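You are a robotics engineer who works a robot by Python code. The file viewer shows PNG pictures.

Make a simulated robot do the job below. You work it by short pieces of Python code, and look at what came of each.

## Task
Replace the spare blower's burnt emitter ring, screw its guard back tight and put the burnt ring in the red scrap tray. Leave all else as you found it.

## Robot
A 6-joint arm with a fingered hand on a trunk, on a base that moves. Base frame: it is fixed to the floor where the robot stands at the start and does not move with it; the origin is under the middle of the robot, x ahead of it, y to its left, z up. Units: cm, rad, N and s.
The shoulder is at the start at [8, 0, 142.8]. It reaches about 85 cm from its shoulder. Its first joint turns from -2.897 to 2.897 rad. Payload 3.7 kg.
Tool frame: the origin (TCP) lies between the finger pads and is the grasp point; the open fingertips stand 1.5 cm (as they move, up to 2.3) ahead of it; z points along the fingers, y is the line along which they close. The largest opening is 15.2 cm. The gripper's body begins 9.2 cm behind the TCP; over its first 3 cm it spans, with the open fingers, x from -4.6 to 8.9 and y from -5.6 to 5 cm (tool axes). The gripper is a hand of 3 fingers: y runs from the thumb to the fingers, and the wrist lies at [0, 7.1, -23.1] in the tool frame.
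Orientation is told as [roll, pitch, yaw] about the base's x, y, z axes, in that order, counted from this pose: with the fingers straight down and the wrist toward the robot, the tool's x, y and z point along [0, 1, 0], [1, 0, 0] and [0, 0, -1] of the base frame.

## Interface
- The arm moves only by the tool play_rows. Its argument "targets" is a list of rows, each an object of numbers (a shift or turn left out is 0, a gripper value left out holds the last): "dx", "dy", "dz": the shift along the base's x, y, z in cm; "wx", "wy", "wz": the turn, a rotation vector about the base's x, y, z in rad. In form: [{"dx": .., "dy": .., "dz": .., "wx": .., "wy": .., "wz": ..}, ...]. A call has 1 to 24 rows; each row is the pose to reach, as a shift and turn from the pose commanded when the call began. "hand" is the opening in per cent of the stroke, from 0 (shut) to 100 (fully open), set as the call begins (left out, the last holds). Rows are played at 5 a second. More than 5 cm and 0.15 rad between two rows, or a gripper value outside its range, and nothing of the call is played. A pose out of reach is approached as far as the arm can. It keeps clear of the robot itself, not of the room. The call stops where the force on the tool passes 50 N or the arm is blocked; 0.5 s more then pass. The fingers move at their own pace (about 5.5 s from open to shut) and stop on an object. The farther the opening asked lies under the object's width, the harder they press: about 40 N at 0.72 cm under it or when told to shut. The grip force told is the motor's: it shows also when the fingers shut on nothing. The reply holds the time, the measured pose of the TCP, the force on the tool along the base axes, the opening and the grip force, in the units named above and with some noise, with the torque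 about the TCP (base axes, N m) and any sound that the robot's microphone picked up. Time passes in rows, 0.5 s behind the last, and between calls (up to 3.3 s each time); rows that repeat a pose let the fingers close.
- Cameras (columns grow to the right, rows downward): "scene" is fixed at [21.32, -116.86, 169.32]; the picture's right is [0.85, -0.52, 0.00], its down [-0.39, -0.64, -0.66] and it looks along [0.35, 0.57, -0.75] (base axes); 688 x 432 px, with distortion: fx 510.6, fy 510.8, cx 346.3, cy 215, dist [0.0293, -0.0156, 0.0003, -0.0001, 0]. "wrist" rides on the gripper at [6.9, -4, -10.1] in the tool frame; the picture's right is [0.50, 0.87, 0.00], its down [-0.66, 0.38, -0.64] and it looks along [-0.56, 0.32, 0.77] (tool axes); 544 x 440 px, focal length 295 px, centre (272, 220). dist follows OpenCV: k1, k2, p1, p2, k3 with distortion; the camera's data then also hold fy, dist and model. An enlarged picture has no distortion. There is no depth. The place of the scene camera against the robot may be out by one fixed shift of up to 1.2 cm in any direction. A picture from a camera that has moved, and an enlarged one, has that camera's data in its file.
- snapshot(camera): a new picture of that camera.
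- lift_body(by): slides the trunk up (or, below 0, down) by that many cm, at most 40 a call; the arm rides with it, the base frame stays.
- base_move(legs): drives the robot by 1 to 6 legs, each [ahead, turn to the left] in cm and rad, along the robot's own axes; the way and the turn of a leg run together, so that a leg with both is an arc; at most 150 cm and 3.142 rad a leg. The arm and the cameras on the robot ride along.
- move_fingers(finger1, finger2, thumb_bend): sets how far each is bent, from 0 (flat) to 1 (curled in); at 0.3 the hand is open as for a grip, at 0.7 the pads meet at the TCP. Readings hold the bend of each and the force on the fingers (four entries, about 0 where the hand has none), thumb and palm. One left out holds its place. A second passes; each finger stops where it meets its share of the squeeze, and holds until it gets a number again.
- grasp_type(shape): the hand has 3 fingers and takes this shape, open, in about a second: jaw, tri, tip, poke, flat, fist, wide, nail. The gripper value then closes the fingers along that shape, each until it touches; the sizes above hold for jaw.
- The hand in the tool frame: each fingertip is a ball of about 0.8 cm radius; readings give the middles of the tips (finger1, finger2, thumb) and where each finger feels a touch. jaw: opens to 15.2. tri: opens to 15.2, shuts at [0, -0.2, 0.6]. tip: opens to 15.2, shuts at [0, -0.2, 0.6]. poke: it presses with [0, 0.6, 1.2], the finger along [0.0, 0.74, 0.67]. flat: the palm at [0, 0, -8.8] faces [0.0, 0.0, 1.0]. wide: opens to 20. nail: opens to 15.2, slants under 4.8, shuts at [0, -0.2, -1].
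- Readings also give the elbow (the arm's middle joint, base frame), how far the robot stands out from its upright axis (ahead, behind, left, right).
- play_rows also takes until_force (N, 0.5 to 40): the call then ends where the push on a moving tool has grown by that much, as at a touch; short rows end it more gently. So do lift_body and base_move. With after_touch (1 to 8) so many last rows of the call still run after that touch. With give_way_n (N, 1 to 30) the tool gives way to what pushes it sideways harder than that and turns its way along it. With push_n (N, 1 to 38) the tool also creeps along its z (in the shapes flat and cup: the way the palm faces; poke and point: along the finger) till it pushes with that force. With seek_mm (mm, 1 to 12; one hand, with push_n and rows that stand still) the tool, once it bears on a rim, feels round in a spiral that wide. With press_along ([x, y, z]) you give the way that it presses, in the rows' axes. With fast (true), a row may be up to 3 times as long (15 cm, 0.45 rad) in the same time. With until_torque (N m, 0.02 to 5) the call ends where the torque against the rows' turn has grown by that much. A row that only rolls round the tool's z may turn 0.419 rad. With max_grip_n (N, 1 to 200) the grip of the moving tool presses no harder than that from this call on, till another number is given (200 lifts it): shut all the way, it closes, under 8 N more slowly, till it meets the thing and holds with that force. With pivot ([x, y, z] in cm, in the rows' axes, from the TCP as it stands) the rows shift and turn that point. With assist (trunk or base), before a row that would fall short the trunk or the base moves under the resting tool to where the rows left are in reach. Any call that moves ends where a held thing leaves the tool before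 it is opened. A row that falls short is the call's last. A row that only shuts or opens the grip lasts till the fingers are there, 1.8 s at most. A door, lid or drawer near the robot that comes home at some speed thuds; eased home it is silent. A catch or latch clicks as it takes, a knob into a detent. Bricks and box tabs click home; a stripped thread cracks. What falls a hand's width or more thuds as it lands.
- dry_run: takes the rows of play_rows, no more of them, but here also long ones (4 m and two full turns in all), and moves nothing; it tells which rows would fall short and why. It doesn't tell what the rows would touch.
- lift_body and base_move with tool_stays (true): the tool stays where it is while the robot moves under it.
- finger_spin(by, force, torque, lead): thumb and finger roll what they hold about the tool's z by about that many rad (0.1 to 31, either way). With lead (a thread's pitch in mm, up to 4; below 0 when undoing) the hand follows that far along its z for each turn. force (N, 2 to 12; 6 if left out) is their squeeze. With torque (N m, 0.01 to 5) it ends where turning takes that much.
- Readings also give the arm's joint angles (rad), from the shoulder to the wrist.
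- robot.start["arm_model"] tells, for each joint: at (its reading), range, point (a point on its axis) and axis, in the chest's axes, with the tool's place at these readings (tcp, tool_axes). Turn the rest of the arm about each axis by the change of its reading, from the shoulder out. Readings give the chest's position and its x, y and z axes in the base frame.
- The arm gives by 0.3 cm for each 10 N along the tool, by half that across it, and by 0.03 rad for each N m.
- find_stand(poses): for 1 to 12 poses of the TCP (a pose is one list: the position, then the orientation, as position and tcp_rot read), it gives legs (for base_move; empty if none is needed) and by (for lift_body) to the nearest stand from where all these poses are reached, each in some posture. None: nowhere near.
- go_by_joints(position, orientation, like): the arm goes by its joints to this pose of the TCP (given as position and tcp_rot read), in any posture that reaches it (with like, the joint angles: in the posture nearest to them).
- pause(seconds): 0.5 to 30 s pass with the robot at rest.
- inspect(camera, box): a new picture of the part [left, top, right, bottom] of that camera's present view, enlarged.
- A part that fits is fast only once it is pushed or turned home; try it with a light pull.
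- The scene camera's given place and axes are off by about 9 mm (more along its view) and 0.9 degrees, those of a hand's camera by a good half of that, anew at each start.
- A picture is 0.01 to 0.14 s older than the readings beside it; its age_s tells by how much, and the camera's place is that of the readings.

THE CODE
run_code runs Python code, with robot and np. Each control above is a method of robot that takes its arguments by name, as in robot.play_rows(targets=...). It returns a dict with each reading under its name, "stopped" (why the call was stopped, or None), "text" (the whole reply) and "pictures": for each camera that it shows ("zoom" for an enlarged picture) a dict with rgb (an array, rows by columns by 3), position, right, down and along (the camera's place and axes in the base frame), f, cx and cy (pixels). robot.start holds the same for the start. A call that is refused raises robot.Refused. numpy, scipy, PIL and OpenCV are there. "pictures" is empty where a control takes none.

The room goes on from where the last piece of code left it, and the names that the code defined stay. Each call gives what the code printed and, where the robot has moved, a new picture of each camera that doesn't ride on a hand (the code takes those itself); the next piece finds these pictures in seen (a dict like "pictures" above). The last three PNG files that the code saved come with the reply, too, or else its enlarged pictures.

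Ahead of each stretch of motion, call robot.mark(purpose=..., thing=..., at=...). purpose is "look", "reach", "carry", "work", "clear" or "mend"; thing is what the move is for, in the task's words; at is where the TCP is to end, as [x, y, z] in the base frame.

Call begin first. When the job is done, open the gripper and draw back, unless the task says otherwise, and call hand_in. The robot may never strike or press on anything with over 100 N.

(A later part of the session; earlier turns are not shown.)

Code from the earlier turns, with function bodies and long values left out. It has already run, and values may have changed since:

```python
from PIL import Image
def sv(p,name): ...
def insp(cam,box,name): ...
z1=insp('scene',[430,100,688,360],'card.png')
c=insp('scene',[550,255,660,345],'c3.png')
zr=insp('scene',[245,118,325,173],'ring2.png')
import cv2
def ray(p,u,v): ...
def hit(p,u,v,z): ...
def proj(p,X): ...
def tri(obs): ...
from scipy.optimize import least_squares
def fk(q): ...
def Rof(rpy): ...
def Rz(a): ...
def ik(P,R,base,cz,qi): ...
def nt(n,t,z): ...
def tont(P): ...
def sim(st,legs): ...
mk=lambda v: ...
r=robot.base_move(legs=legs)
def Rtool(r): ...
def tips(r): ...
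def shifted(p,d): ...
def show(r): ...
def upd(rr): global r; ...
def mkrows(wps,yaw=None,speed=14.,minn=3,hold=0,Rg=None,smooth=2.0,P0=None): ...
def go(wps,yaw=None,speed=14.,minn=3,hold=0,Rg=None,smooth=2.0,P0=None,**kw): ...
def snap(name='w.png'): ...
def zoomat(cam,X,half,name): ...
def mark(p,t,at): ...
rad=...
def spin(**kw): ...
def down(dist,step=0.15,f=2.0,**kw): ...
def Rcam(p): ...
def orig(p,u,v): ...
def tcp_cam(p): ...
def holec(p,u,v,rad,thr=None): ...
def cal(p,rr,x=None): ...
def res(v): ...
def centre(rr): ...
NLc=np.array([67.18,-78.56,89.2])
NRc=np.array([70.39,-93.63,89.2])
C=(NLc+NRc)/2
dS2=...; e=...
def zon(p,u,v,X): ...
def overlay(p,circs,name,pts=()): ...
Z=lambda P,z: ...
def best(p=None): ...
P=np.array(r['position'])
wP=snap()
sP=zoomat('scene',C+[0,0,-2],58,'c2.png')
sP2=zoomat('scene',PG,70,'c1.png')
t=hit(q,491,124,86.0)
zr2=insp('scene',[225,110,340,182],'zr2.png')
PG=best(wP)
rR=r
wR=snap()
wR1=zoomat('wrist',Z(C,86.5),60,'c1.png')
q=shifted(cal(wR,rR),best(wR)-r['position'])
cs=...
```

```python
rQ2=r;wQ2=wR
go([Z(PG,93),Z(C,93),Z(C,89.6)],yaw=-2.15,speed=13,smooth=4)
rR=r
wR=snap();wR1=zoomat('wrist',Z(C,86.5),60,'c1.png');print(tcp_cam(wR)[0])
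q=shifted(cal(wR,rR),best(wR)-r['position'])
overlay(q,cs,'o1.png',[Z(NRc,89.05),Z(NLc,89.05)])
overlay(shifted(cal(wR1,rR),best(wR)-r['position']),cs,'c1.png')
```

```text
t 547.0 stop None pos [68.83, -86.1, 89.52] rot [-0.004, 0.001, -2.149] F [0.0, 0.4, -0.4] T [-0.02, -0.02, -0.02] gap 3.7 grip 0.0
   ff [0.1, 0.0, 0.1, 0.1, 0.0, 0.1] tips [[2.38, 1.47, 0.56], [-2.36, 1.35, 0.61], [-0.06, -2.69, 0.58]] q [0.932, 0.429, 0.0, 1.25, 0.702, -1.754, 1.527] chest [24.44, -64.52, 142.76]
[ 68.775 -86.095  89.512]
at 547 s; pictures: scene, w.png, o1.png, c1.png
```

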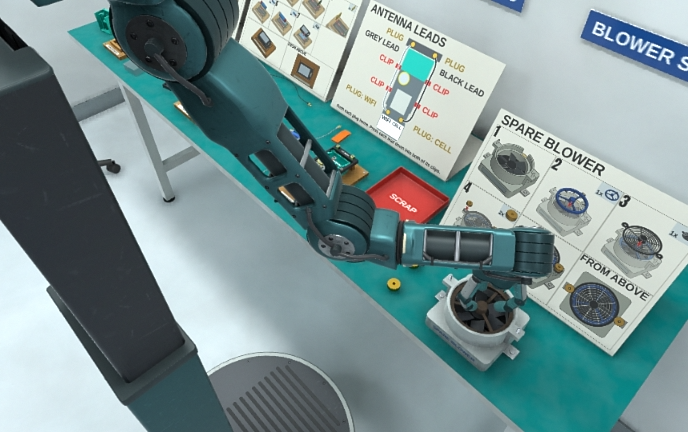

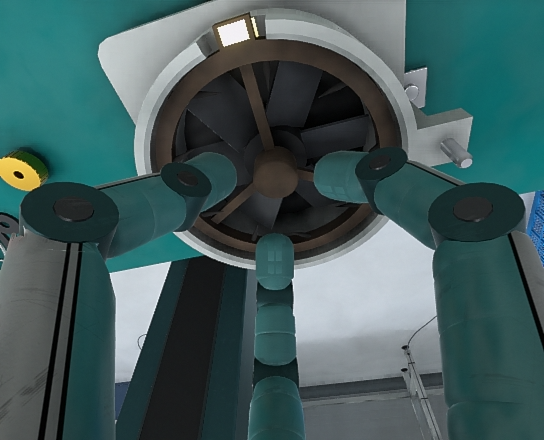

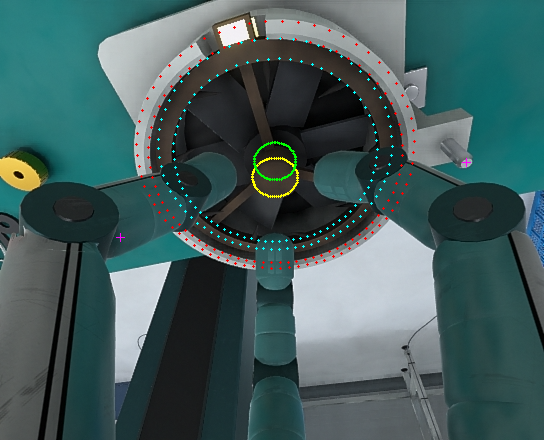

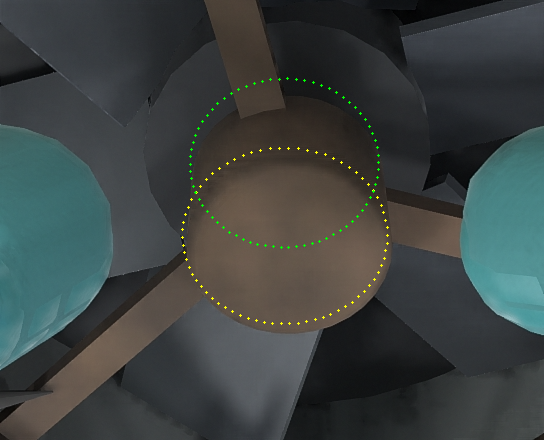

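```python
go([Z(C,87.17)],yaw=-2.15,minn=6,until_force=3,P0=best(wR),hand=22)
upd(robot.play_rows(targets=[{}],hand=0,max_grip_n=10));show(r);print(centre(r),r.get('mean force'),r.get('touch'))
rS=r
wS=snap();sS=zoomat('scene',Z(C,87),58,'c2.png');print(tcp_cam(wS)[0])
wS1=insp('wrist',[130,0,330,162],'c1.png')
```

```text
t 548.5 stop None pos [68.86, -86.08, 87.21] rot [0.004, -0.001, -2.149] F [0.0, -0.6, 0.3] T [-0.01, 0.02, -0.04] gap 3.29 grip 0.0
   ff [0.0, 0.1, 0.0, 0.0, 0.1, 0.1] tips [[2.21, 1.22, 0.64], [-2.12, 1.19, 0.61], [0.02, -2.51, 0.6]] q [0.934, 0.429, 0.0, 1.162, 0.695, -1.682, 1.466] chest [24.43, -64.53, 142.76]
t 549.7 stop None pos [68.81, -86.06, 87.05] rot [0.004, -0.001, -2.149] F [-0.5, 0.0, 1.5] T [0.01, 0.03, -0.03] gap 1.85 grip 7.4
   ff [6.0, 6.7, 0.0, 0.0, 6.4, 0.0] tips [[1.48, 0.81, 0.6], [-1.43, 0.86, 0.59], [0.0, -1.69, 0.54]] q [0.934, 0.429, 0.0, 1.161, 0.695, -1.681, 1.464] chest [24.44, -64.54, 142.75]
(array([ 68.823, -86.059,  87.05 ]), array([ 0.011, -0.008]), np.float64(1.6818891641227034)) [-0.18, -0.14, 0.09] [[1.07, 0.42, 0.6], [-0.86, 0.43, 0.58], [0.06, -1.14, 0.66]]
[ 68.654 -86.161  87.18 ]
at 550 s; pictures: scene, w.png, c2.png, c1.png
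```

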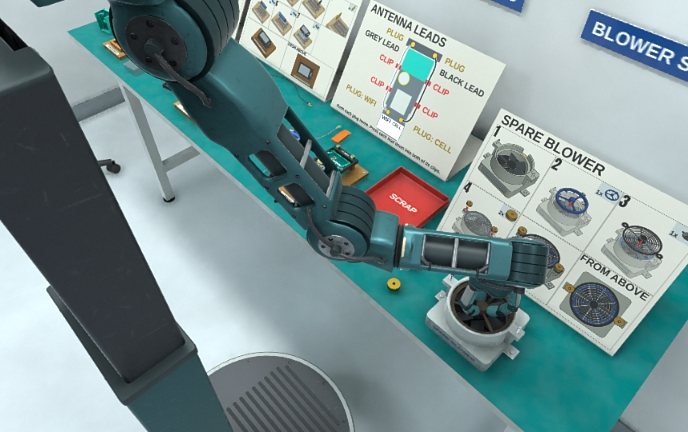

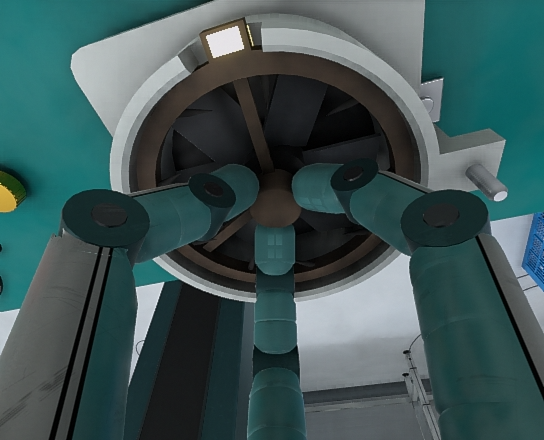

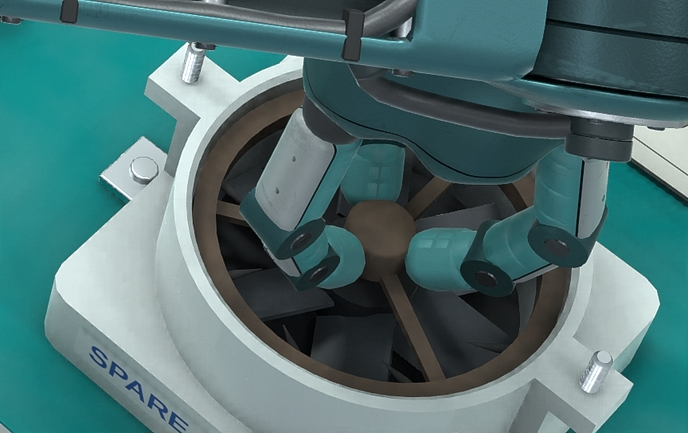

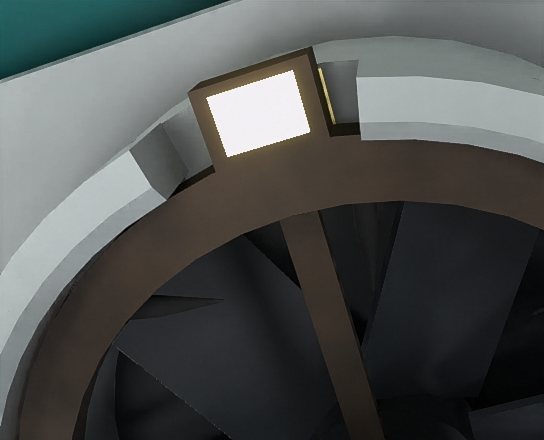

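```python
q=shifted(sP2,dS2)
print('guard knob by scene',hit(q,367,218,81.95),PG)
q1=shifted(z1,dS2)
for z in (82,82.5): print([tont(hit(q1,u,v,z)) for u,v in [(131,163),(204,110),(286,162),(216,221)]])
print('bottom corner',tont(hit(q,622,241,80)),tont(hit(q,627,212,82)))
PT_=nt(63.3,-66.9,81.7)
mark('carry','burnt emitter ring',PT_)
upd(robot.play_rows(targets=[{'dz':z} for z in (0.25,0.6,1.0,1.5,2.0,2.5)],until_force=8));show(r)
if r['stopped'] is None:
    go([Z(C,93.2),Z(PT_,93.2),Z(PT_,85.2)],yaw=-1.95,speed=11,smooth=3)
rT=r
wT=snap();sT=zoomat('scene',PT_,70,'c1.png');sT2=zoomat('scene',C+[0,0,-2],58,'c2.png')
```

```text
guard knob by scene [ 59.96  -55.534  81.95 ] [ 59.807 -55.481  81.933]
[array([ 55.798, -59.153,  82.   ]), array([ 71.386, -58.793,  82.   ]), array([ 71.881, -74.048,  82.   ]), array([ 56.607, -74.541,  82.   ])]
[array([ 55.461, -59.489,  82.5  ]), array([ 70.959, -59.131,  82.5  ]), array([ 71.451, -74.299,  82.5  ]), array([ 56.265, -74.789,  82.5  ])]
bottom corner [ 56.133 -74.363  80.   ] [ 56.218 -74.356  82.   ]
t 551.4 stop None pos [68.85, -86.2, 89.6] rot [0.005, 0.001, -2.149] F [0.3, 0.2, 0.3] T [0.0, 0.0, 0.01] gap 1.85 grip 6.9
   ff [5.9, 6.6, 0.0, 0.0, 6.5, 0.0] tips [[1.48, 0.81, 0.6], [-1.43, 0.86, 0.59], [0.0, -1.69, 0.54]] q [0.935, 0.426, 0.0, 1.265, 0.705, -1.758, 1.529] chest [24.43, -64.53, 142.75]
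t 556.0 stop None pos [75.46, -52.6, 85.23] rot [-0.006, -0.001, -1.951] F [-0.3, -0.2, -0.4] T [0.03, 0.0, 0.01] gap 1.73 grip 7.0
   ff [5.7, 6.7, 0.1, 0.1, 6.4, 0.0] tips [[1.48, 0.91, 0.44], [-1.43, 0.86, 0.59], [0.0, -1.69, 0.54]] q [0.113, 0.337, 0.0, 1.239, 0.642, -1.281, 1.948] chest [24.42, -64.51, 142.76]
at 556 s; pictures: scene, w.png, c1.png, c2.png
```

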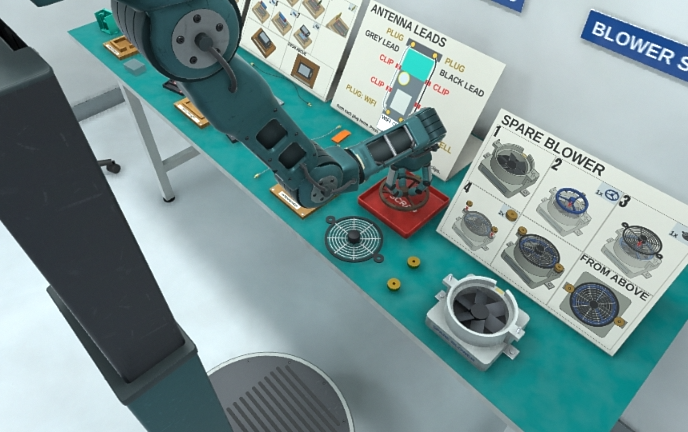

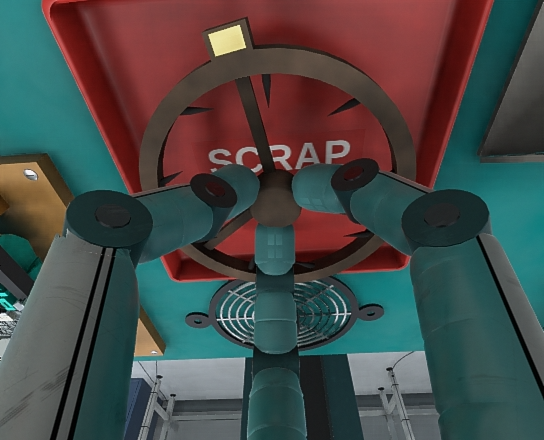

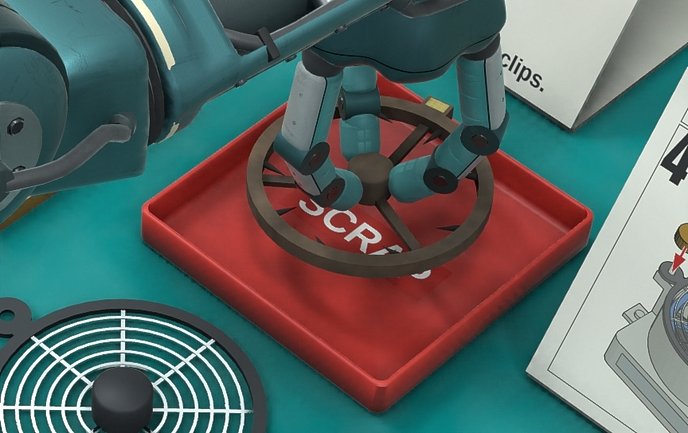

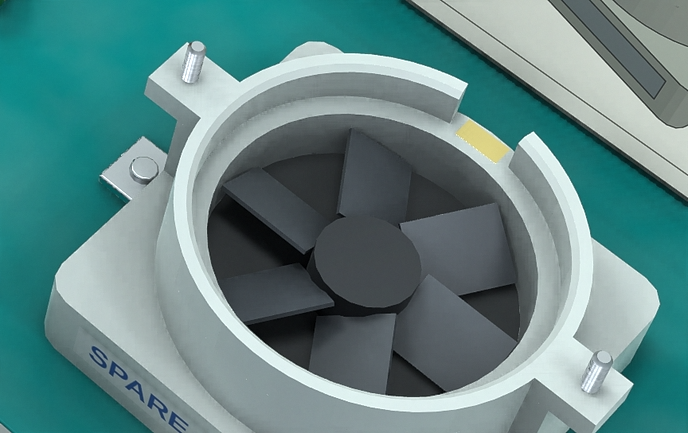

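```python
q=cal(wT,rT);cn=[tont(hit(q,u,v,82)) for u,v in [(168,281),(411,268),(42,3)]];print(cn,tont(np.array(r['position'])))
assert abs(cn[0][0]-56)<1 and abs(cn[1][1]+74.4)<1
go([Z(PT_,82.7)],yaw=-1.95,minn=4,until_force=3)
if r['stopped'] is None: down(1.8,0.15,2.0)
rU=r
wU=snap();sU=zoomat('scene',PT_,70,'c1.png')
# new ring from the scene camera
q=shifted(zr,dS2)
pts=[(140,210),(165,158),(235,111),(320,96),(440,124),(480,170),(488,200),(455,268),(400,303),(310,325),(220,315),(160,272)]
def fitc(P):
    P=np.array(P)[:,:2];A=np.c_[2*P,np.ones(len(P))];s=np.linalg.lstsq(A,(P**2).sum(1),rcond=None)[0]
    rad=np.sqrt(s[2]+s[0]**2+s[1]**2);return s[:2],rad,np.linalg.norm(P-s[:2],axis=1)-rad
c,rad,e=fitc([hit(q,u,v,80.9) for u,v in pts]);t=hit(q,395,97,80.9);print(c,rad,e,np.arctan2(t[1]-c[1],t[0]-c[0]))
```

```text
[array([ 54.79 , -58.822,  82.   ]), array([ 55.167, -75.482,  82.   ]), array([ 70.553, -58.9  ,  82.   ])] [ 63.239 -66.797  85.23 ]
Traceback (most recent call last):
  File "code43", line 2, in <module>
    assert abs(cn[0][0]-56)<1 and abs(cn[1][1]+74.4)<1
           ^^^^^^^^^^^^^^^^^^^^^^^^^^^^^^^^^^^^^^^^^^^
AssertionError
at 556 s; pictures: none, as the robot has not moved
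```

```python
qs=shifted(sT,dS2);q=shifted(cal(wT,rT),best(wT)-r['position'])
for a,b_ in (((168,281),(139,207)),((411,268),(381,389)),((42,3),(367,26))):
    X,e=tri([(q,*a),(qs,*b_)]);print(tont(X),e)
print('far right corner',tont(hit(qs,596,211,82.3)))
P=np.array(r['position']);print('hub by scene',tont(hit(qs,372,168,P[2]+0.05)),tont(P))
zt_=insp('wrist',[0,0,272,220],'c1.png')
print('tab corners',[tont(hit(q,u,v,P[2]-0.9)) for u,v in ((203,32),(246,19))])
```

```text
[ 55.537 -59.263  82.636] [0.08, 0.08]
[ 55.67  -74.976  82.581] [0.18, 0.18]
[ 70.579 -60.322  85.062] [0.4, 0.4]
far right corner [ 71.444 -74.301  82.3  ]
hub by scene [ 63.43  -66.819  85.28 ] [ 63.239 -66.797  85.23 ]
tab corners [array([ 69.571, -64.899,  84.33 ]), array([ 69.821, -66.269,  84.33 ])]
at 556 s; pictures: c1.png
```

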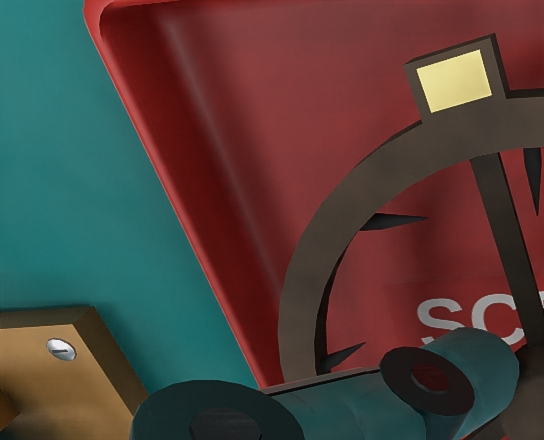

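```python
PT_=nt(62.9,-67.0,81.7)
mark('carry','burnt emitter ring',PT_)
go([Z(PT_,82.7)],yaw=-1.95,minn=4,until_force=3)
if r['stopped'] is None: down(1.8,0.15,2.0)
rU=r
wU=snap();sU=zoomat('scene',PT_,70,'c1.png')
q=shifted(zr,dS2)
pts=[(140,210),(165,158),(235,111),(320,96),(440,124),(480,170),(488,200),(455,268),(400,303),(310,325),(220,315),(160,272)]
def fitc(P):
    P=np.array(P)[:,:2];A=np.c_[2*P,np.ones(len(P))];s=np.linalg.lstsq(A,(P**2).sum(1),rcond=None)[0]
    rad=np.sqrt(s[2]+s[0]**2+s[1]**2);return s[:2],rad,np.linalg.norm(P-s[:2],axis=1)-rad
c,rad,e=fitc([hit(q,u,v,80.9) for u,v in pts]);t=hit(q,395,97,80.9);print(c,rad,e,np.arctan2(t[1]-c[1],t[0]-c[0]))
q=cal(wS,rS);t=hit(q,225,42,86.2);print('old tab dir',np.arctan2(*(t-rS['position'])[[1,0]]))
```

```text
t 557.5 stop None pos [75.29, -52.82, 82.64] rot [0.003, -0.004, -1.95] F [-0.7, 0.5, -0.1] T [0.01, 0.04, 0.02] gap 1.76 grip 6.9
   ff [5.9, 6.5, 0.1, 0.0, 6.8, 0.1] tips [[1.5, 0.89, 0.58], [-1.43, 0.86, 0.59], [0.0, -1.69, 0.54]] q [0.117, 0.339, 0.0, 1.14, 0.658, -1.203, 1.88] chest [24.43, -64.52, 142.76]
t 559.2 stop stopped in row 6: the force on the tool changed by as much as was asked; the commanded pose now lies on the row's line, as far along as the tool got pos [75.23, -53.01, 82.17] rot [0.003, -0.004, -1.95] F [-0.2, 0.5, 1.5] T [0.02, 0.01, 0.01] gap 1.8 grip 7.3
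   ff [6.3, 6.7, 0.0, 0.1, 7.4, 0.1] tips [[1.5, 0.89, 0.58], [-1.43, 0.86, 0.59], [0.0, -1.69, 0.54]] q [0.117, 0.344, 0.0, 1.107, 0.665, -1.182, 1.862] chest [24.44, -64.51, 142.75]
[ 60.503 -18.686] 5.852062648621533 [-0.064 -0.028  0.066 -0.002  0.036 -0.039  0.007 -0.022 -0.05   0.033  0.122 -0.062] 0.6352921967683536
old tab dir 0.20511601308810082
at 559 s; pictures: scene, w.png, c1.png
```

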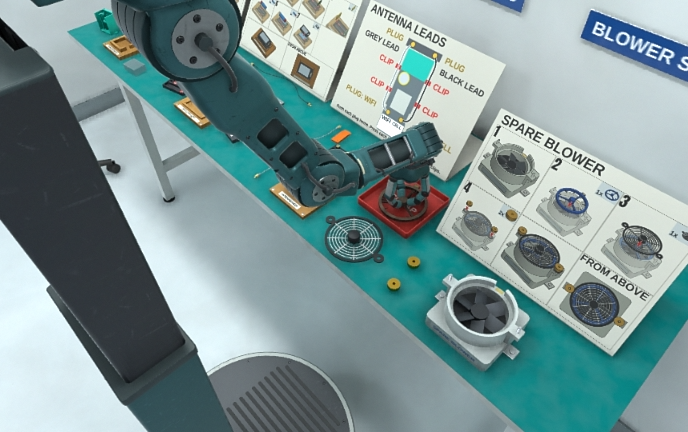

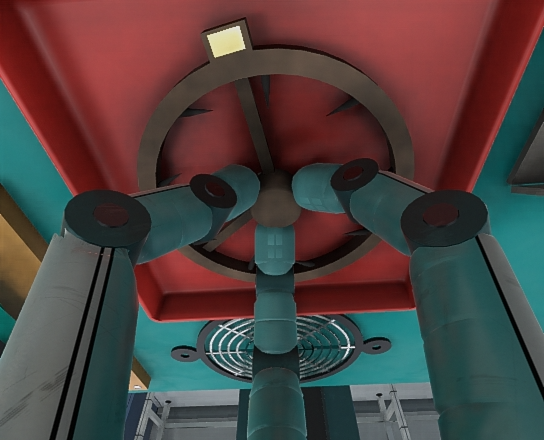

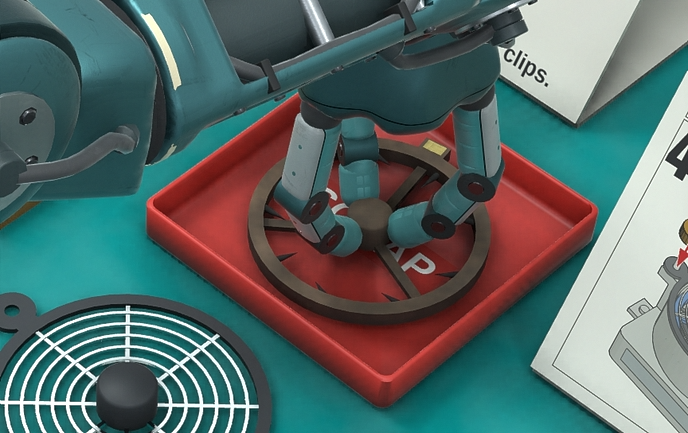

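```python
RN_=np.array([60.5,-18.7,81.8])
mark('clear','burnt emitter ring',Z(PT_,86))
upd(robot.play_rows(targets=[{}],hand=24));show(r)
mark('reach','new emitter ring',RN_)
P=np.array(r['position'])
rows=mkrows([Z(P,91.5),Z(RN_,91.5),Z(RN_,85)],yaw=-1.72,speed=13,smooth=4)
print(robot.dry_run(targets=rows)['text'])
upd(robot.play_rows(targets=rows));show(r)
rV=r
wV=snap();wV1=zoomat('wrist',RN_,60,'c1.png');print(tcp_cam(wV)[0])
def ringcs(c,z): return [(Z(c,z+1.7),1.08,(255,255,0)),(Z(c,z+0.25),1.08,(0,255,0)),(Z(c,z+0.75),5.75,(255,0,0)),(Z(c,z+0.75),5.05,(255,0,0))]
overlay(shifted(cal(wV,rV),best(wV)-r['position']),ringcs(RN_,80.1),'o1.png')
```

```text
t 560.4 stop None pos [75.2, -53.01, 82.15] rot [0.003, -0.004, -1.95] F [-0.4, 0.4, -0.5] T [-0.01, 0.01, -0.04] gap 3.58 grip 0.0
   ff [0.0, 0.1, 0.0, 0.1, 0.0, 0.0] tips [[2.25, 1.3, 0.6], [-2.34, 1.2, 0.75], [0.07, -2.69, 0.55]] q [0.115, 0.344, 0.0, 1.107, 0.665, -1.18, 1.862] chest [24.43, -64.52, 142.75]
every row is in reach
fingertips at the last pose, as now bent (base frame): [[62.5, -20.2, 84.4], [58.1, -19.5, 84.3], [60.9, -15.9, 84.4]]
t 564.8 stop None pos [60.53, -18.57, 84.85] rot [-0.001, -0.001, -1.722] F [0.2, 0.6, -0.8] T [0.02, -0.02, 0.0] gap 3.59 grip 0.0
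   ff [0.0, 0.0, 0.1, 0.0, 0.0, 0.0] tips [[2.31, 1.29, 0.55], [-2.34, 1.2, 0.75], [0.07, -2.69, 0.55]] q [-0.74, 0.552, 0.0, 0.862, 0.419, -0.819, 2.47] chest [24.59, -64.48, 142.73]
[ 60.455 -18.542  84.947]
at 565 s; pictures: scene, w.png, c1.png, o1.png
```

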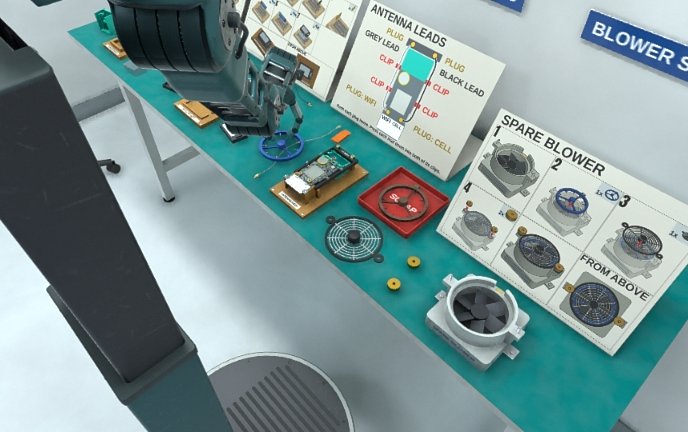

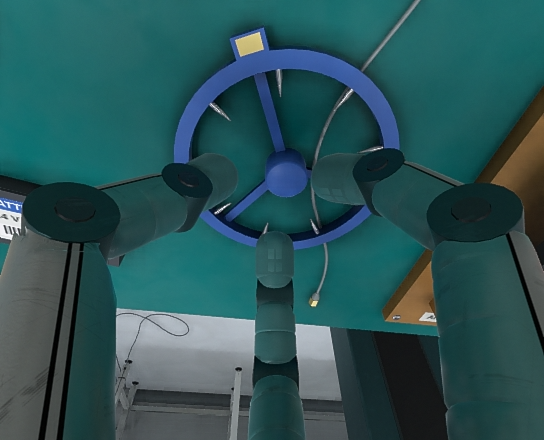

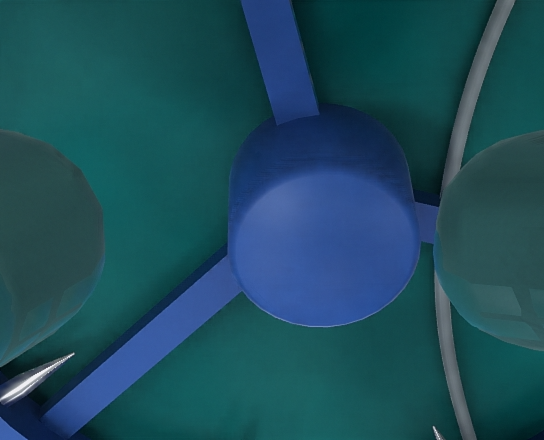

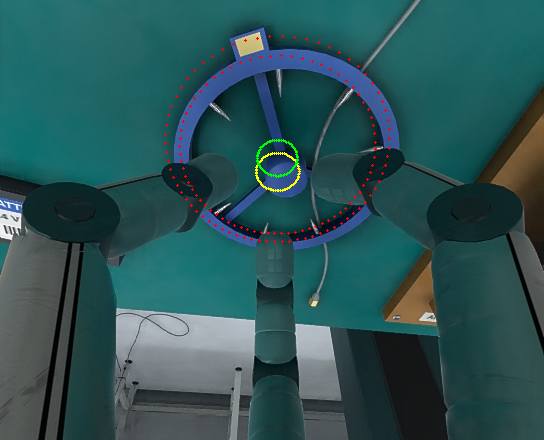

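```python
wV2=insp('wrist',[140,20,432,256],'c0.png');sV=zoomat('scene',RN_+[0,0,2],50,'c2.png')
qV=shifted(cal(wV2,rV),best(wV)-r['position'])
im=np.array(wV2['rgb']).astype(float);m=((im[...,2]-im[...,1])>22).astype(np.uint8)
cn=max(cv2.findContours(m,cv2.RETR_EXTERNAL,cv2.CHAIN_APPROX_NONE)[0],key=len)[:,0]
Image.fromarray(m*255).save('m.png')
q1=shifted(cal(wV1,rV),best(wV)-r['position'])
for z in (81.6,81.8,82.0,82.2):
    c,rad,e=fitc([hit(q1,u,v,z) for u,v in [(228,245),(240,288),(275,317),(325,326.5),(375,314),(408,283),(420,240)]]);print(z,c,rad,e)
qR=shifted(cal(wR1,rR),(tcp_cam(wR)[0]-rR['position'])/2)
print('old',fitc([hit(qR,u,v,87.1) for u,v in [(186,245),(200,293),(240,325),(290,334),(340,323),(378,293),(393,245)]]))
```

```text
81.6 [ 60.141 -19.364] 1.104283133883001 [-0.001  0.005 -0.001 -0.01   0.008  0.001 -0.003]
81.8 [ 60.254 -19.308] 1.087436599347462 [-0.001  0.005 -0.001 -0.009  0.008  0.001 -0.003]
82.0 [ 60.367 -19.252] 1.0705900648108744 [-0.001  0.005 -0.001 -0.009  0.008  0.001 -0.003]
82.2 [ 60.48  -19.195] 1.0537435302743208 [-0.001  0.005 -0.001 -0.009  0.008  0.001 -0.003]
old (array([ 68.709, -86.142]), np.float64(1.1131886405237272), array([-0.006,  0.007,  0.006, -0.011, -0.003,  0.008, -0.002]))
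at 565 s; pictures: c0.png, c2.png, m.png
```

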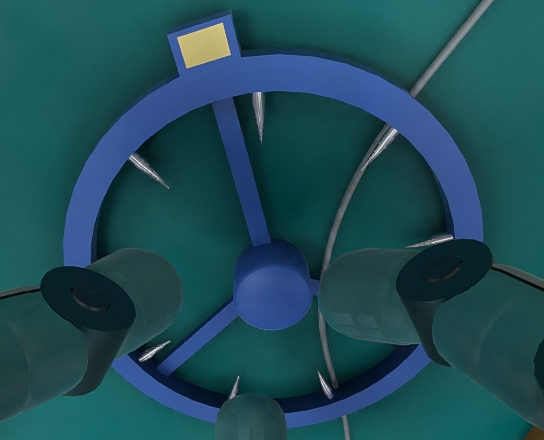

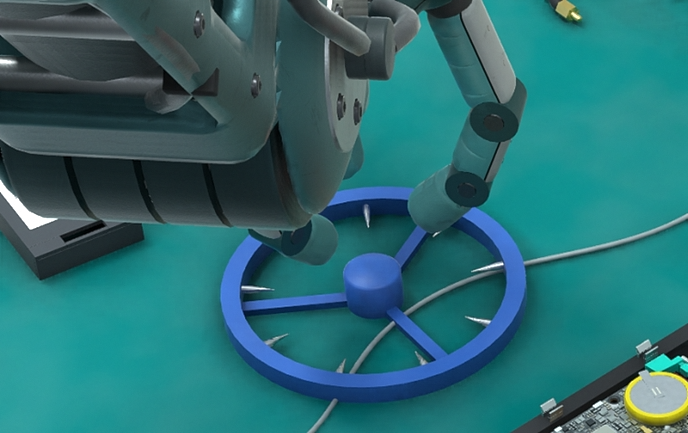

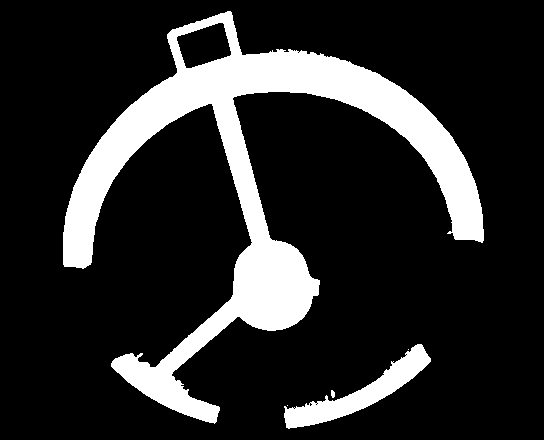

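```python
def edgepts(mask,p,c,z,r0,r1,angs):
    out=[];inn=[]
    for a in angs:
        rr_=np.arange(r0,r1,0.01);uv=np.array([proj(p,Z(c,z)+x*np.array([np.cos(a),np.sin(a),0])) for x in rr_])
        val=cv2.remap(mask.astype(np.float32),uv[:,0].astype(np.float32)[None],uv[:,1].astype(np.float32)[None],cv2.INTER_LINEAR)[0]>0.5
        if val.any(): i=np.where(val)[0];out.append((a,*uv[i[-1]]));inn.append((a,*uv[i[0]]))
    return np.array(out),np.array(inn)
ca=-1.722+2.094
o_,i_=edgepts(m,qV,[60.3,-19.3],80.9,4.5,6.4,ca+np.r_[np.arange(-1.4,-0.8,0.1),np.arange(0.8,1.6,0.1),2.45,2.55,2.65,-2.35,-2.45,-2.55,-2.85,-2.95])
o2,i2=edgepts(m,qV,[60.3,-19.3],80.9,4.5,6.4,ca+np.r_[np.arange(-1.3,0.15,0.1),np.arange(0.45,1.5,0.1)])
for z in (80.6,80.8,81.0,81.2):
    a=fitc([hit(qV,u,v,z) for _,u,v in o_]);b_=fitc([hit(qV,u,v,z) for _,u,v in i2]);print(z,a[0],a[1].round(3),a[2].std().round(3),b_[0],b_[1].round(3),b_[2].std().round(3))
# old ring in the tray, resting (red background)
im=np.array(wU['rgb']).astype(float);mo=((im[...,0]-im[...,1])<28)
qU=cal(wU,rU);PU=np.array(rU['position']);ca2=-1.95+2.094
oo,_=edgepts(mo,qU,PU,PU[2]-0.9,5.3,6.15,ca2+np.r_[np.arange(-1.3,-0.7,0.1),np.arange(0.8,1.35,0.1),2.6,2.7,-2.6,-2.7])
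for dz in (-1.1,-0.9,-0.7): a=fitc([hit(qU,u,v,PU[2]+dz) for _,u,v in oo]);print('old',dz,a[0]-PU[:2],a[1].round(3),a[2].std().round(3))
def rr_(v,Ro):
    n=np.array([v[3],v[4],1.]);n/=np.linalg.norm(n);e=[]
    for S_,rad in ((o_,Ro),(i2,v[5])):
        for _,u,vv in S_:
            o,d=ray(qV,u,vv);X=o+d*((v[:3]-o)@n)/(d@n);e.append(np.linalg.norm(X-v[:3])-rad)
    return e
for Ro in (5.6,5.7): s=least_squares(rr_,[60.3,-19.3,80.9,0,0,5.0],args=(Ro,));print(Ro,s.x,np.std(s.fun))
t=hit(qV,204,46,s.x[2]);print('tab',np.arctan2(t[1]-s.x[1],t[0]-s.x[0]))
print('lead',[hit(qV,u,v,80.1)[:2]-s.x[:2] for u,v in ((340,210),(328,260),(322,320),(330,370))])
```

```text
80.6 [ 59.952 -19.469] 6.02 0.108 [ 59.974 -19.434] 5.237 0.009
80.8 [ 60.06  -19.415] 5.934 0.107 [ 60.082 -19.38 ] 5.163 0.009
81.0 [ 60.168 -19.361] 5.849 0.105 [ 60.189 -19.327] 5.089 0.009
81.2 [ 60.276 -19.307] 5.764 0.103 [ 60.297 -19.273] 5.015 0.009
old -1.1 [-0.24  -0.064] 6.027 0.018
old -0.9 [-0.098 -0.04 ] 5.917 0.018
old -0.7 [ 0.044 -0.016] 5.806 0.017
5.6 [ 60.492 -19.192  81.537   0.014   0.005   4.879] 0.0667445483419533
5.7 [ 60.365 -19.255  81.302   0.014   0.005   4.966] 0.06793641527589302
tab 0.6415585289433025
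lead [array([ 2.242, -1.153]), array([ 0.732, -1.541]), array([-1.264, -2.33 ]), array([-3.043, -3.517])]
at 565 s; pictures: none, as the robot has not moved
```

```python
RN_=np.array([60.19,-19.33,81.85])
mark('reach','new emitter ring',RN_)
go([Z(RN_,83.8),RN_],yaw=-1.715,minn=8,until_force=3,P0=best(wV),hand=22,smooth=0.6)
rW0=r;wW0=zoomat('wrist',RN_,70,'c0.png')
upd(robot.play_rows(targets=[{}],hand=0,max_grip_n=10));show(r);print(centre(r),r.get('mean force'),r.get('touch'))
rW=r
wW=snap();sW=zoomat('scene',RN_,50,'c2.png');wW1=zoomat('wrist',RN_,70,'c1.png');print(tcp_cam(wW)[0])
```

```text
t 567.0 stop None pos [60.18, -19.28, 81.88] rot [-0.001, 0.006, -1.716] F [0.1, -0.6, 0.6] T [0.04, 0.01, 0.0] gap 3.34 grip 0.1
   ff [0.0, 0.0, 0.1, 0.0, 0.0, 0.0] tips [[2.21, 1.27, 0.63], [-2.1, 1.15, 0.62], [-0.03, -2.55, 0.6]] q [-0.733, 0.564, 0.0, 0.717, 0.49, -0.7, 2.367] chest [24.57, -64.52, 142.73]
t 568.2 stop None pos [60.19, -19.26, 81.86] rot [-0.001, 0.006, -1.716] F [-0.3, -0.2, -0.1] T [-0.01, 0.01, 0.02] gap 1.89 grip 9.8
   ff [7.9, 7.7, 0.1, 0.1, 7.5, 0.1] tips [[1.42, 0.77, 0.63], [-1.4, 0.76, 0.61], [0.04, -1.7, 0.66]] q [-0.733, 0.564, 0.0, 0.717, 0.49, -0.7, 2.367] chest [24.59, -64.49, 142.73]
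(array([ 60.212, -19.198,  81.86 ]), array([ 0.013, -0.064]), np.float64(1.6358478385973876)) [0.02, -0.18, 0.19] [[0.95, 0.46, 0.66], [-0.95, 0.53, 0.62], [0.09, -1.07, 0.57]]
[ 60.218 -19.398  82.031]
at 568 s; pictures: scene, w.png, c2.png, c1.png
```

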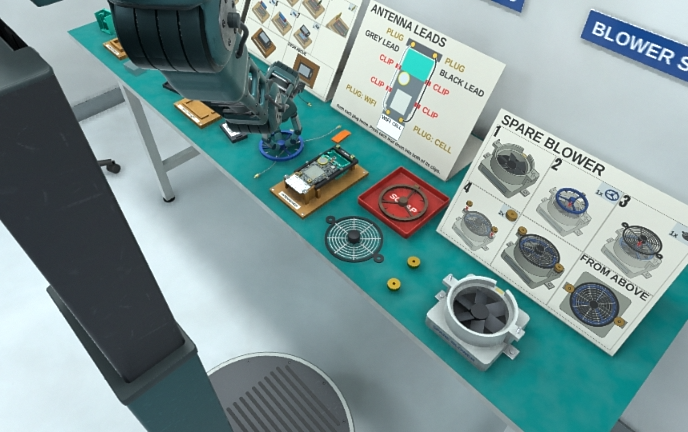

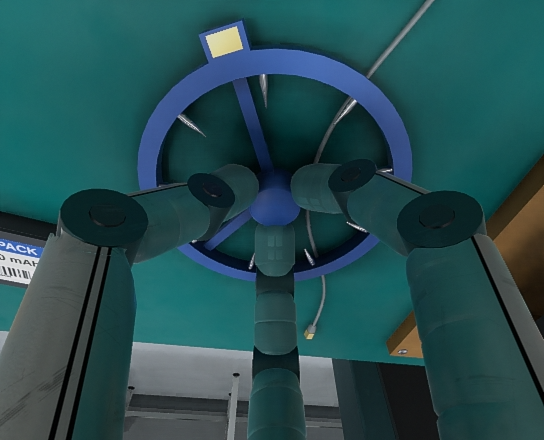

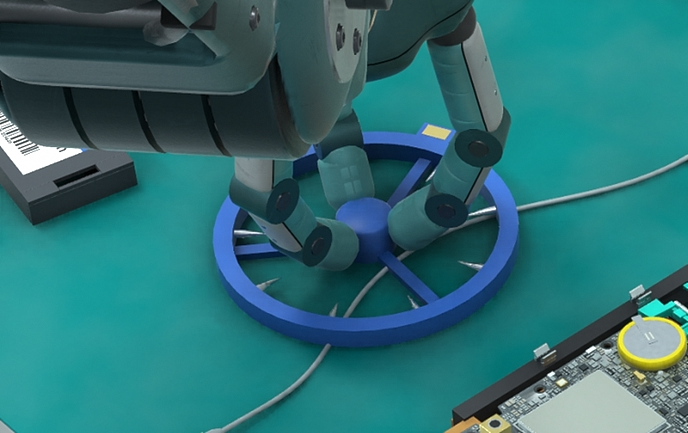

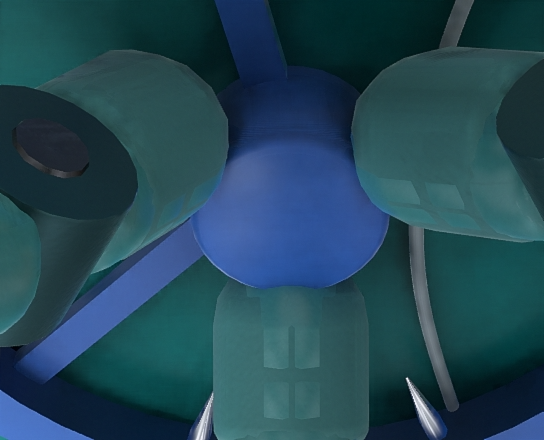

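```python
mark('carry','new emitter ring',Z(C,87.2))
upd(robot.play_rows(targets=[{'dz':z} for z in (0.3,0.9,1.8,2.9,4.0)]));show(r)
wX=snap();sX=zoomat('scene',RN_,60,'c2.png')
```

```text
t 569.6 stop None pos [60.19, -19.31, 86.0] rot [0.001, 0.006, -1.716] F [0.5, 0.4, -0.2] T [0.0, 0.03, -0.03] gap 1.91 grip 10.0
   ff [8.3, 8.3, 0.0, 0.0, 8.1, 0.0] tips [[1.42, 0.77, 0.63], [-1.4, 0.76, 0.61], [0.0, -1.68, 0.43]] q [-0.733, 0.501, 0.0, 0.993, 0.401, -0.89, 2.494] chest [24.56, -64.53, 142.73]
at 570 s; pictures: scene, w.png, c2.png
```

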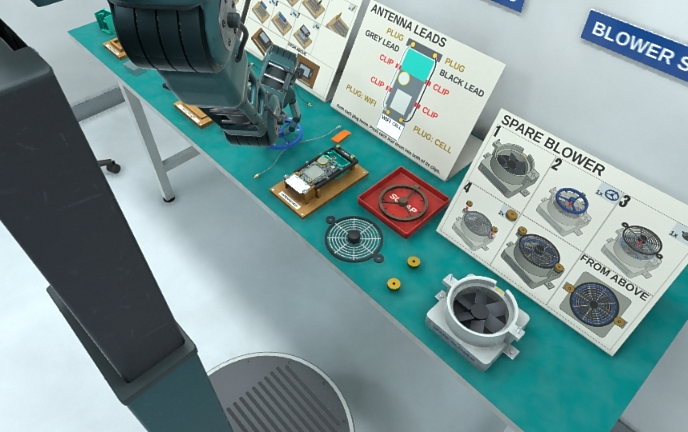

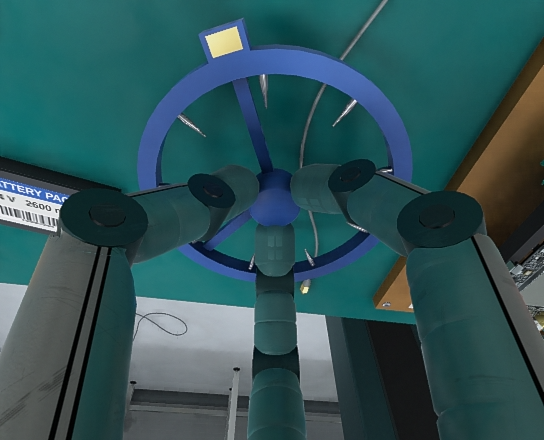

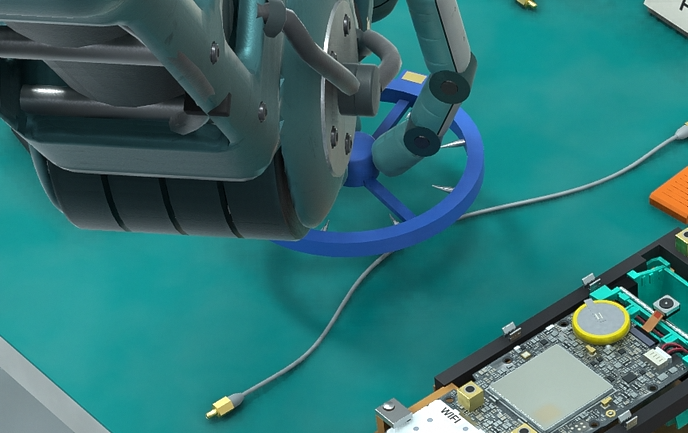

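```python
go([Z(RN_,93.3),Z(C,93.3),Z(C,89.5)],yaw=-2.152,speed=15,smooth=3.5,P0=best(wX))
rY=r
wY=snap();sY=zoomat('scene',Z(C,87),58,'c2.png');print(tcp_cam(wY)[0])
wY1=insp('wrist',[130,0,330,162],'c1.png')
wY2=insp('wrist',[400,90,500,171],'c0.png')
Image.fromarray(np.hstack([cv2.resize(np.array(p['rgb'])[90:180,390:490],None,fx=4,fy=4,interpolation=cv2.INTER_CUBIC) for p in (wR,wY)])).save('c0.png')
sv(wY,'w.png');sv(sY,'c2.png')
```

```text
t 574.9 stop None pos [68.87, -86.12, 89.29] rot [0.0, 0.0, -2.144] F [0.8, -0.8, -0.1] T [-0.02, -0.01, -0.02] gap 1.92 grip 9.8
   ff [8.7, 8.6, 0.1, 0.0, 9.1, 0.0] tips [[1.42, 0.77, 0.63], [-1.4, 0.76, 0.61], [0.0, -1.68, 0.43]] q [0.932, 0.428, 0.0, 1.25, 0.702, -1.752, 1.522] chest [24.58, -64.48, 142.76]
[ 68.792 -86.166  89.495]
at 575 s; pictures: scene, c0.png, w.png, c2.png
```

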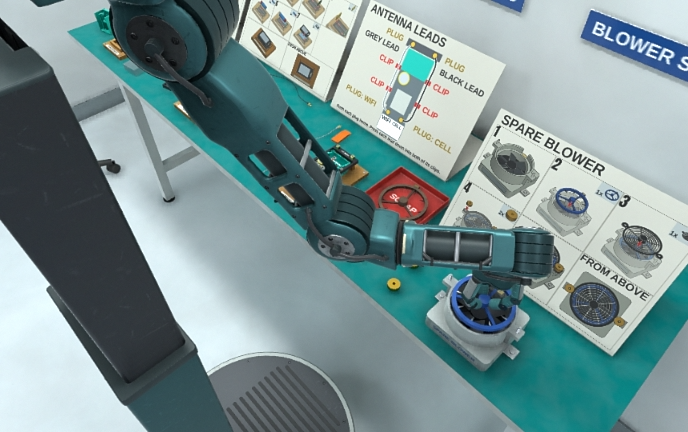

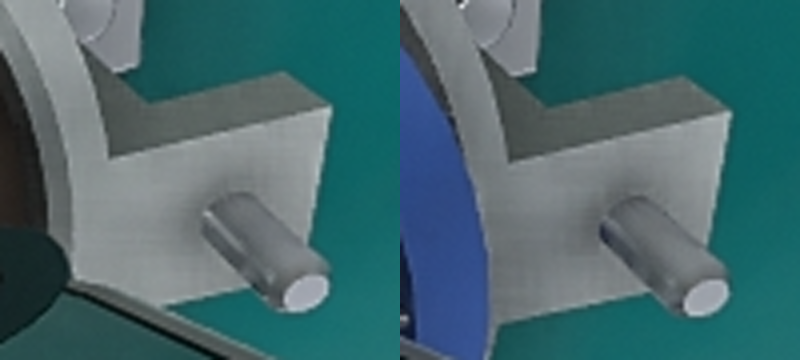

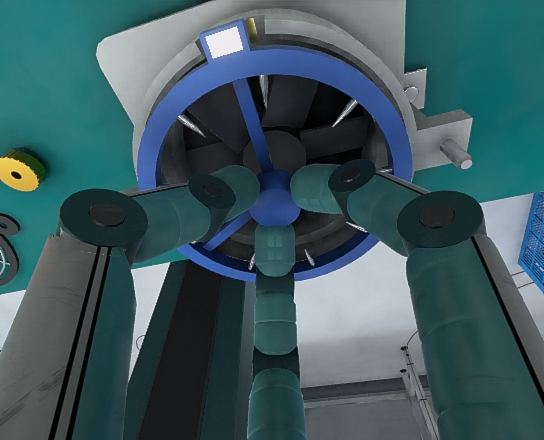

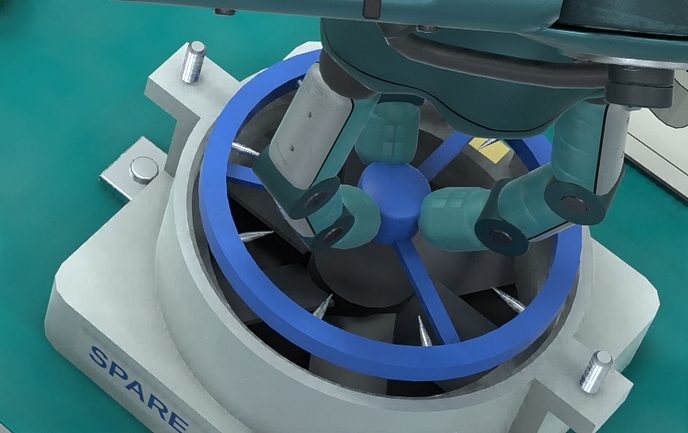

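```python
n=18
upd(robot.play_rows(targets=[{'dx':-0.04*min(1,(k+1)/3),'dz':-3.0*(k+1)/n} for k in range(n)],until_force=4));show(r)
rZ=r
wZ=snap();sZ=zoomat('scene',Z(C,87),58,'c2.png');print(tcp_cam(wZ)[0])
wZ1=insp('wrist',[130,0,330,162],'c1.png')
```

```text
t 578.6 stop stopped in row 16: the force on the tool changed by as much as was asked; the commanded pose now lies on the row's line, as far along as the tool got pos [68.91, -86.14, 87.19] rot [0.0, 0.001, -2.153] F [0.8, -0.5, 0.3] T [-0.01, 0.02, 0.01] gap 1.91 grip 9.6
   ff [9.4, 8.6, 0.0, 0.1, 9.3, 0.0] tips [[1.42, 0.77, 0.63], [-1.4, 0.76, 0.61], [0.0, -1.68, 0.43]] q [0.932, 0.433, 0.0, 1.161, 0.695, -1.681, 1.473] chest [24.56, -64.47, 142.75]
[ 68.905 -86.158  87.311]
at 579 s; pictures: scene, w.png, c2.png, c1.png
```

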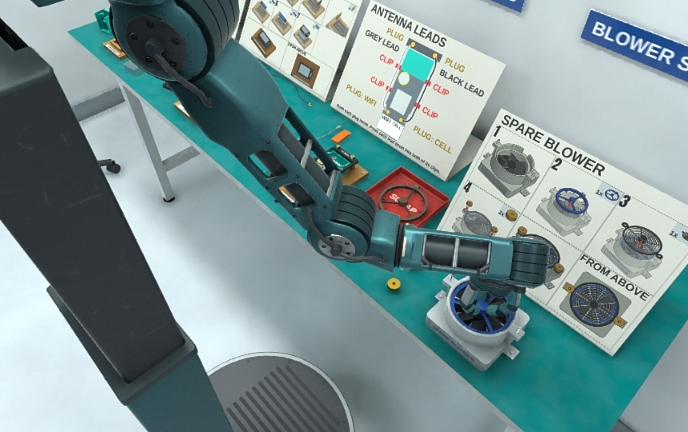

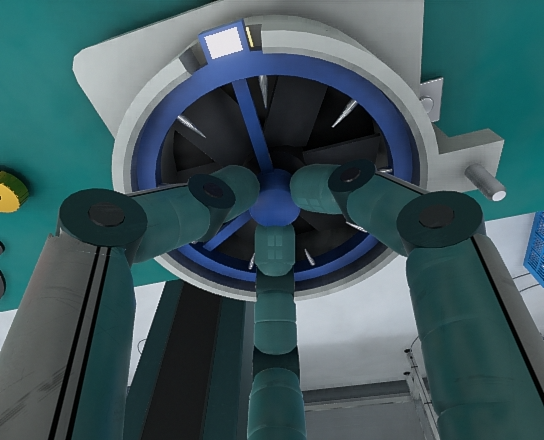

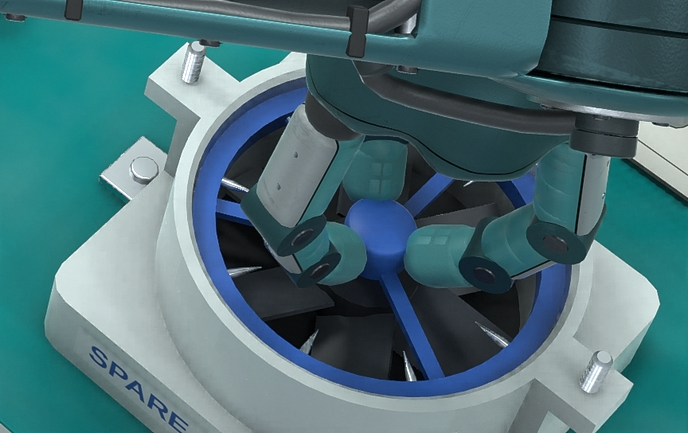

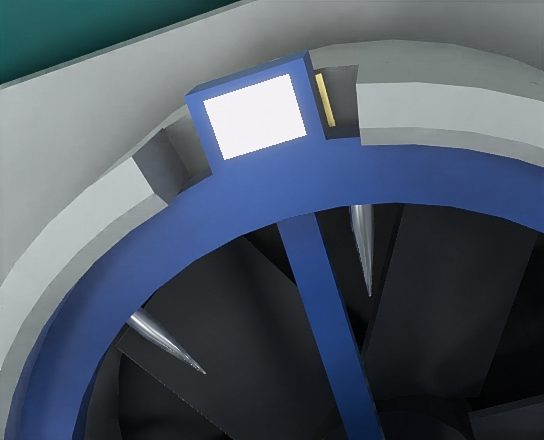

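```python
mark('clear','new emitter ring',Z(C,91))
upd(robot.play_rows(targets=[{}],hand=25));show(r)
PG2=np.array([59.9,-55.57,82.02])
mark('reach','guard',PG2)
P=np.array(r['position'])
go([Z(P,92.8),Z(PG2,92.8),Z(PG2,84.2)],yaw=-2.3,speed=13,smooth=3.5)
r1=r
w1=snap();s1=zoomat('scene',C+[0,0,-2],58,'c2.png');w11=zoomat('wrist',PG2,60,'c1.png');print(tcp_cam(w1)[0])
gcs=lambda c,z:[(Z(c,z),6.45,(255,0,0)),(Z(c,z+1.5),1.38,(255,255,0)),(Z(c,z)+(NRc-C),0.35,(255,0,0)),(Z(c,z)+(NLc-C),0.35,(255,0,0))]
overlay(shifted(cal(w1,r1),best(w1)-r['position']),gcs(PG2,80.45),'w.png')
overlay(shifted(cal(w11,r1),best(w1)-r['position']),gcs(PG2,80.45),'c1.png')
```

```text
t 579.8 stop None pos [68.9, -86.12, 87.15] rot [0.0, 0.001, -2.153] F [-0.1, -0.5, -1.1] T [-0.02, 0.03, 0.02] gap 3.8 grip 0.1
   ff [0.0, 0.0, 0.0, 0.0, 0.0, 0.0] tips [[2.31, 1.42, 0.62], [-2.41, 1.31, 0.67], [0.0, -2.74, 0.55]] q [0.932, 0.431, 0.0, 1.159, 0.695, -1.681, 1.471] chest [24.57, -64.48, 142.75]
t 583.6 stop None pos [59.84, -55.52, 84.27] rot [0.003, -0.008, -2.295] F [0.3, 0.0, 0.3] T [0.01, 0.03, -0.02] gap 3.73 grip 0.1
   ff [0.1, 0.0, 0.0, 0.1, 0.0, 0.0] tips [[2.33, 1.38, 0.58], [-2.41, 1.31, 0.67], [0.0, -2.74, 0.55]] q [0.106, -0.202, 0.0, 1.861, 0.492, -1.162, 2.309] chest [24.59, -64.46, 142.76]
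[ 59.751 -55.444  84.355]
at 584 s; pictures: scene, c2.png, w.png, c1.png
```

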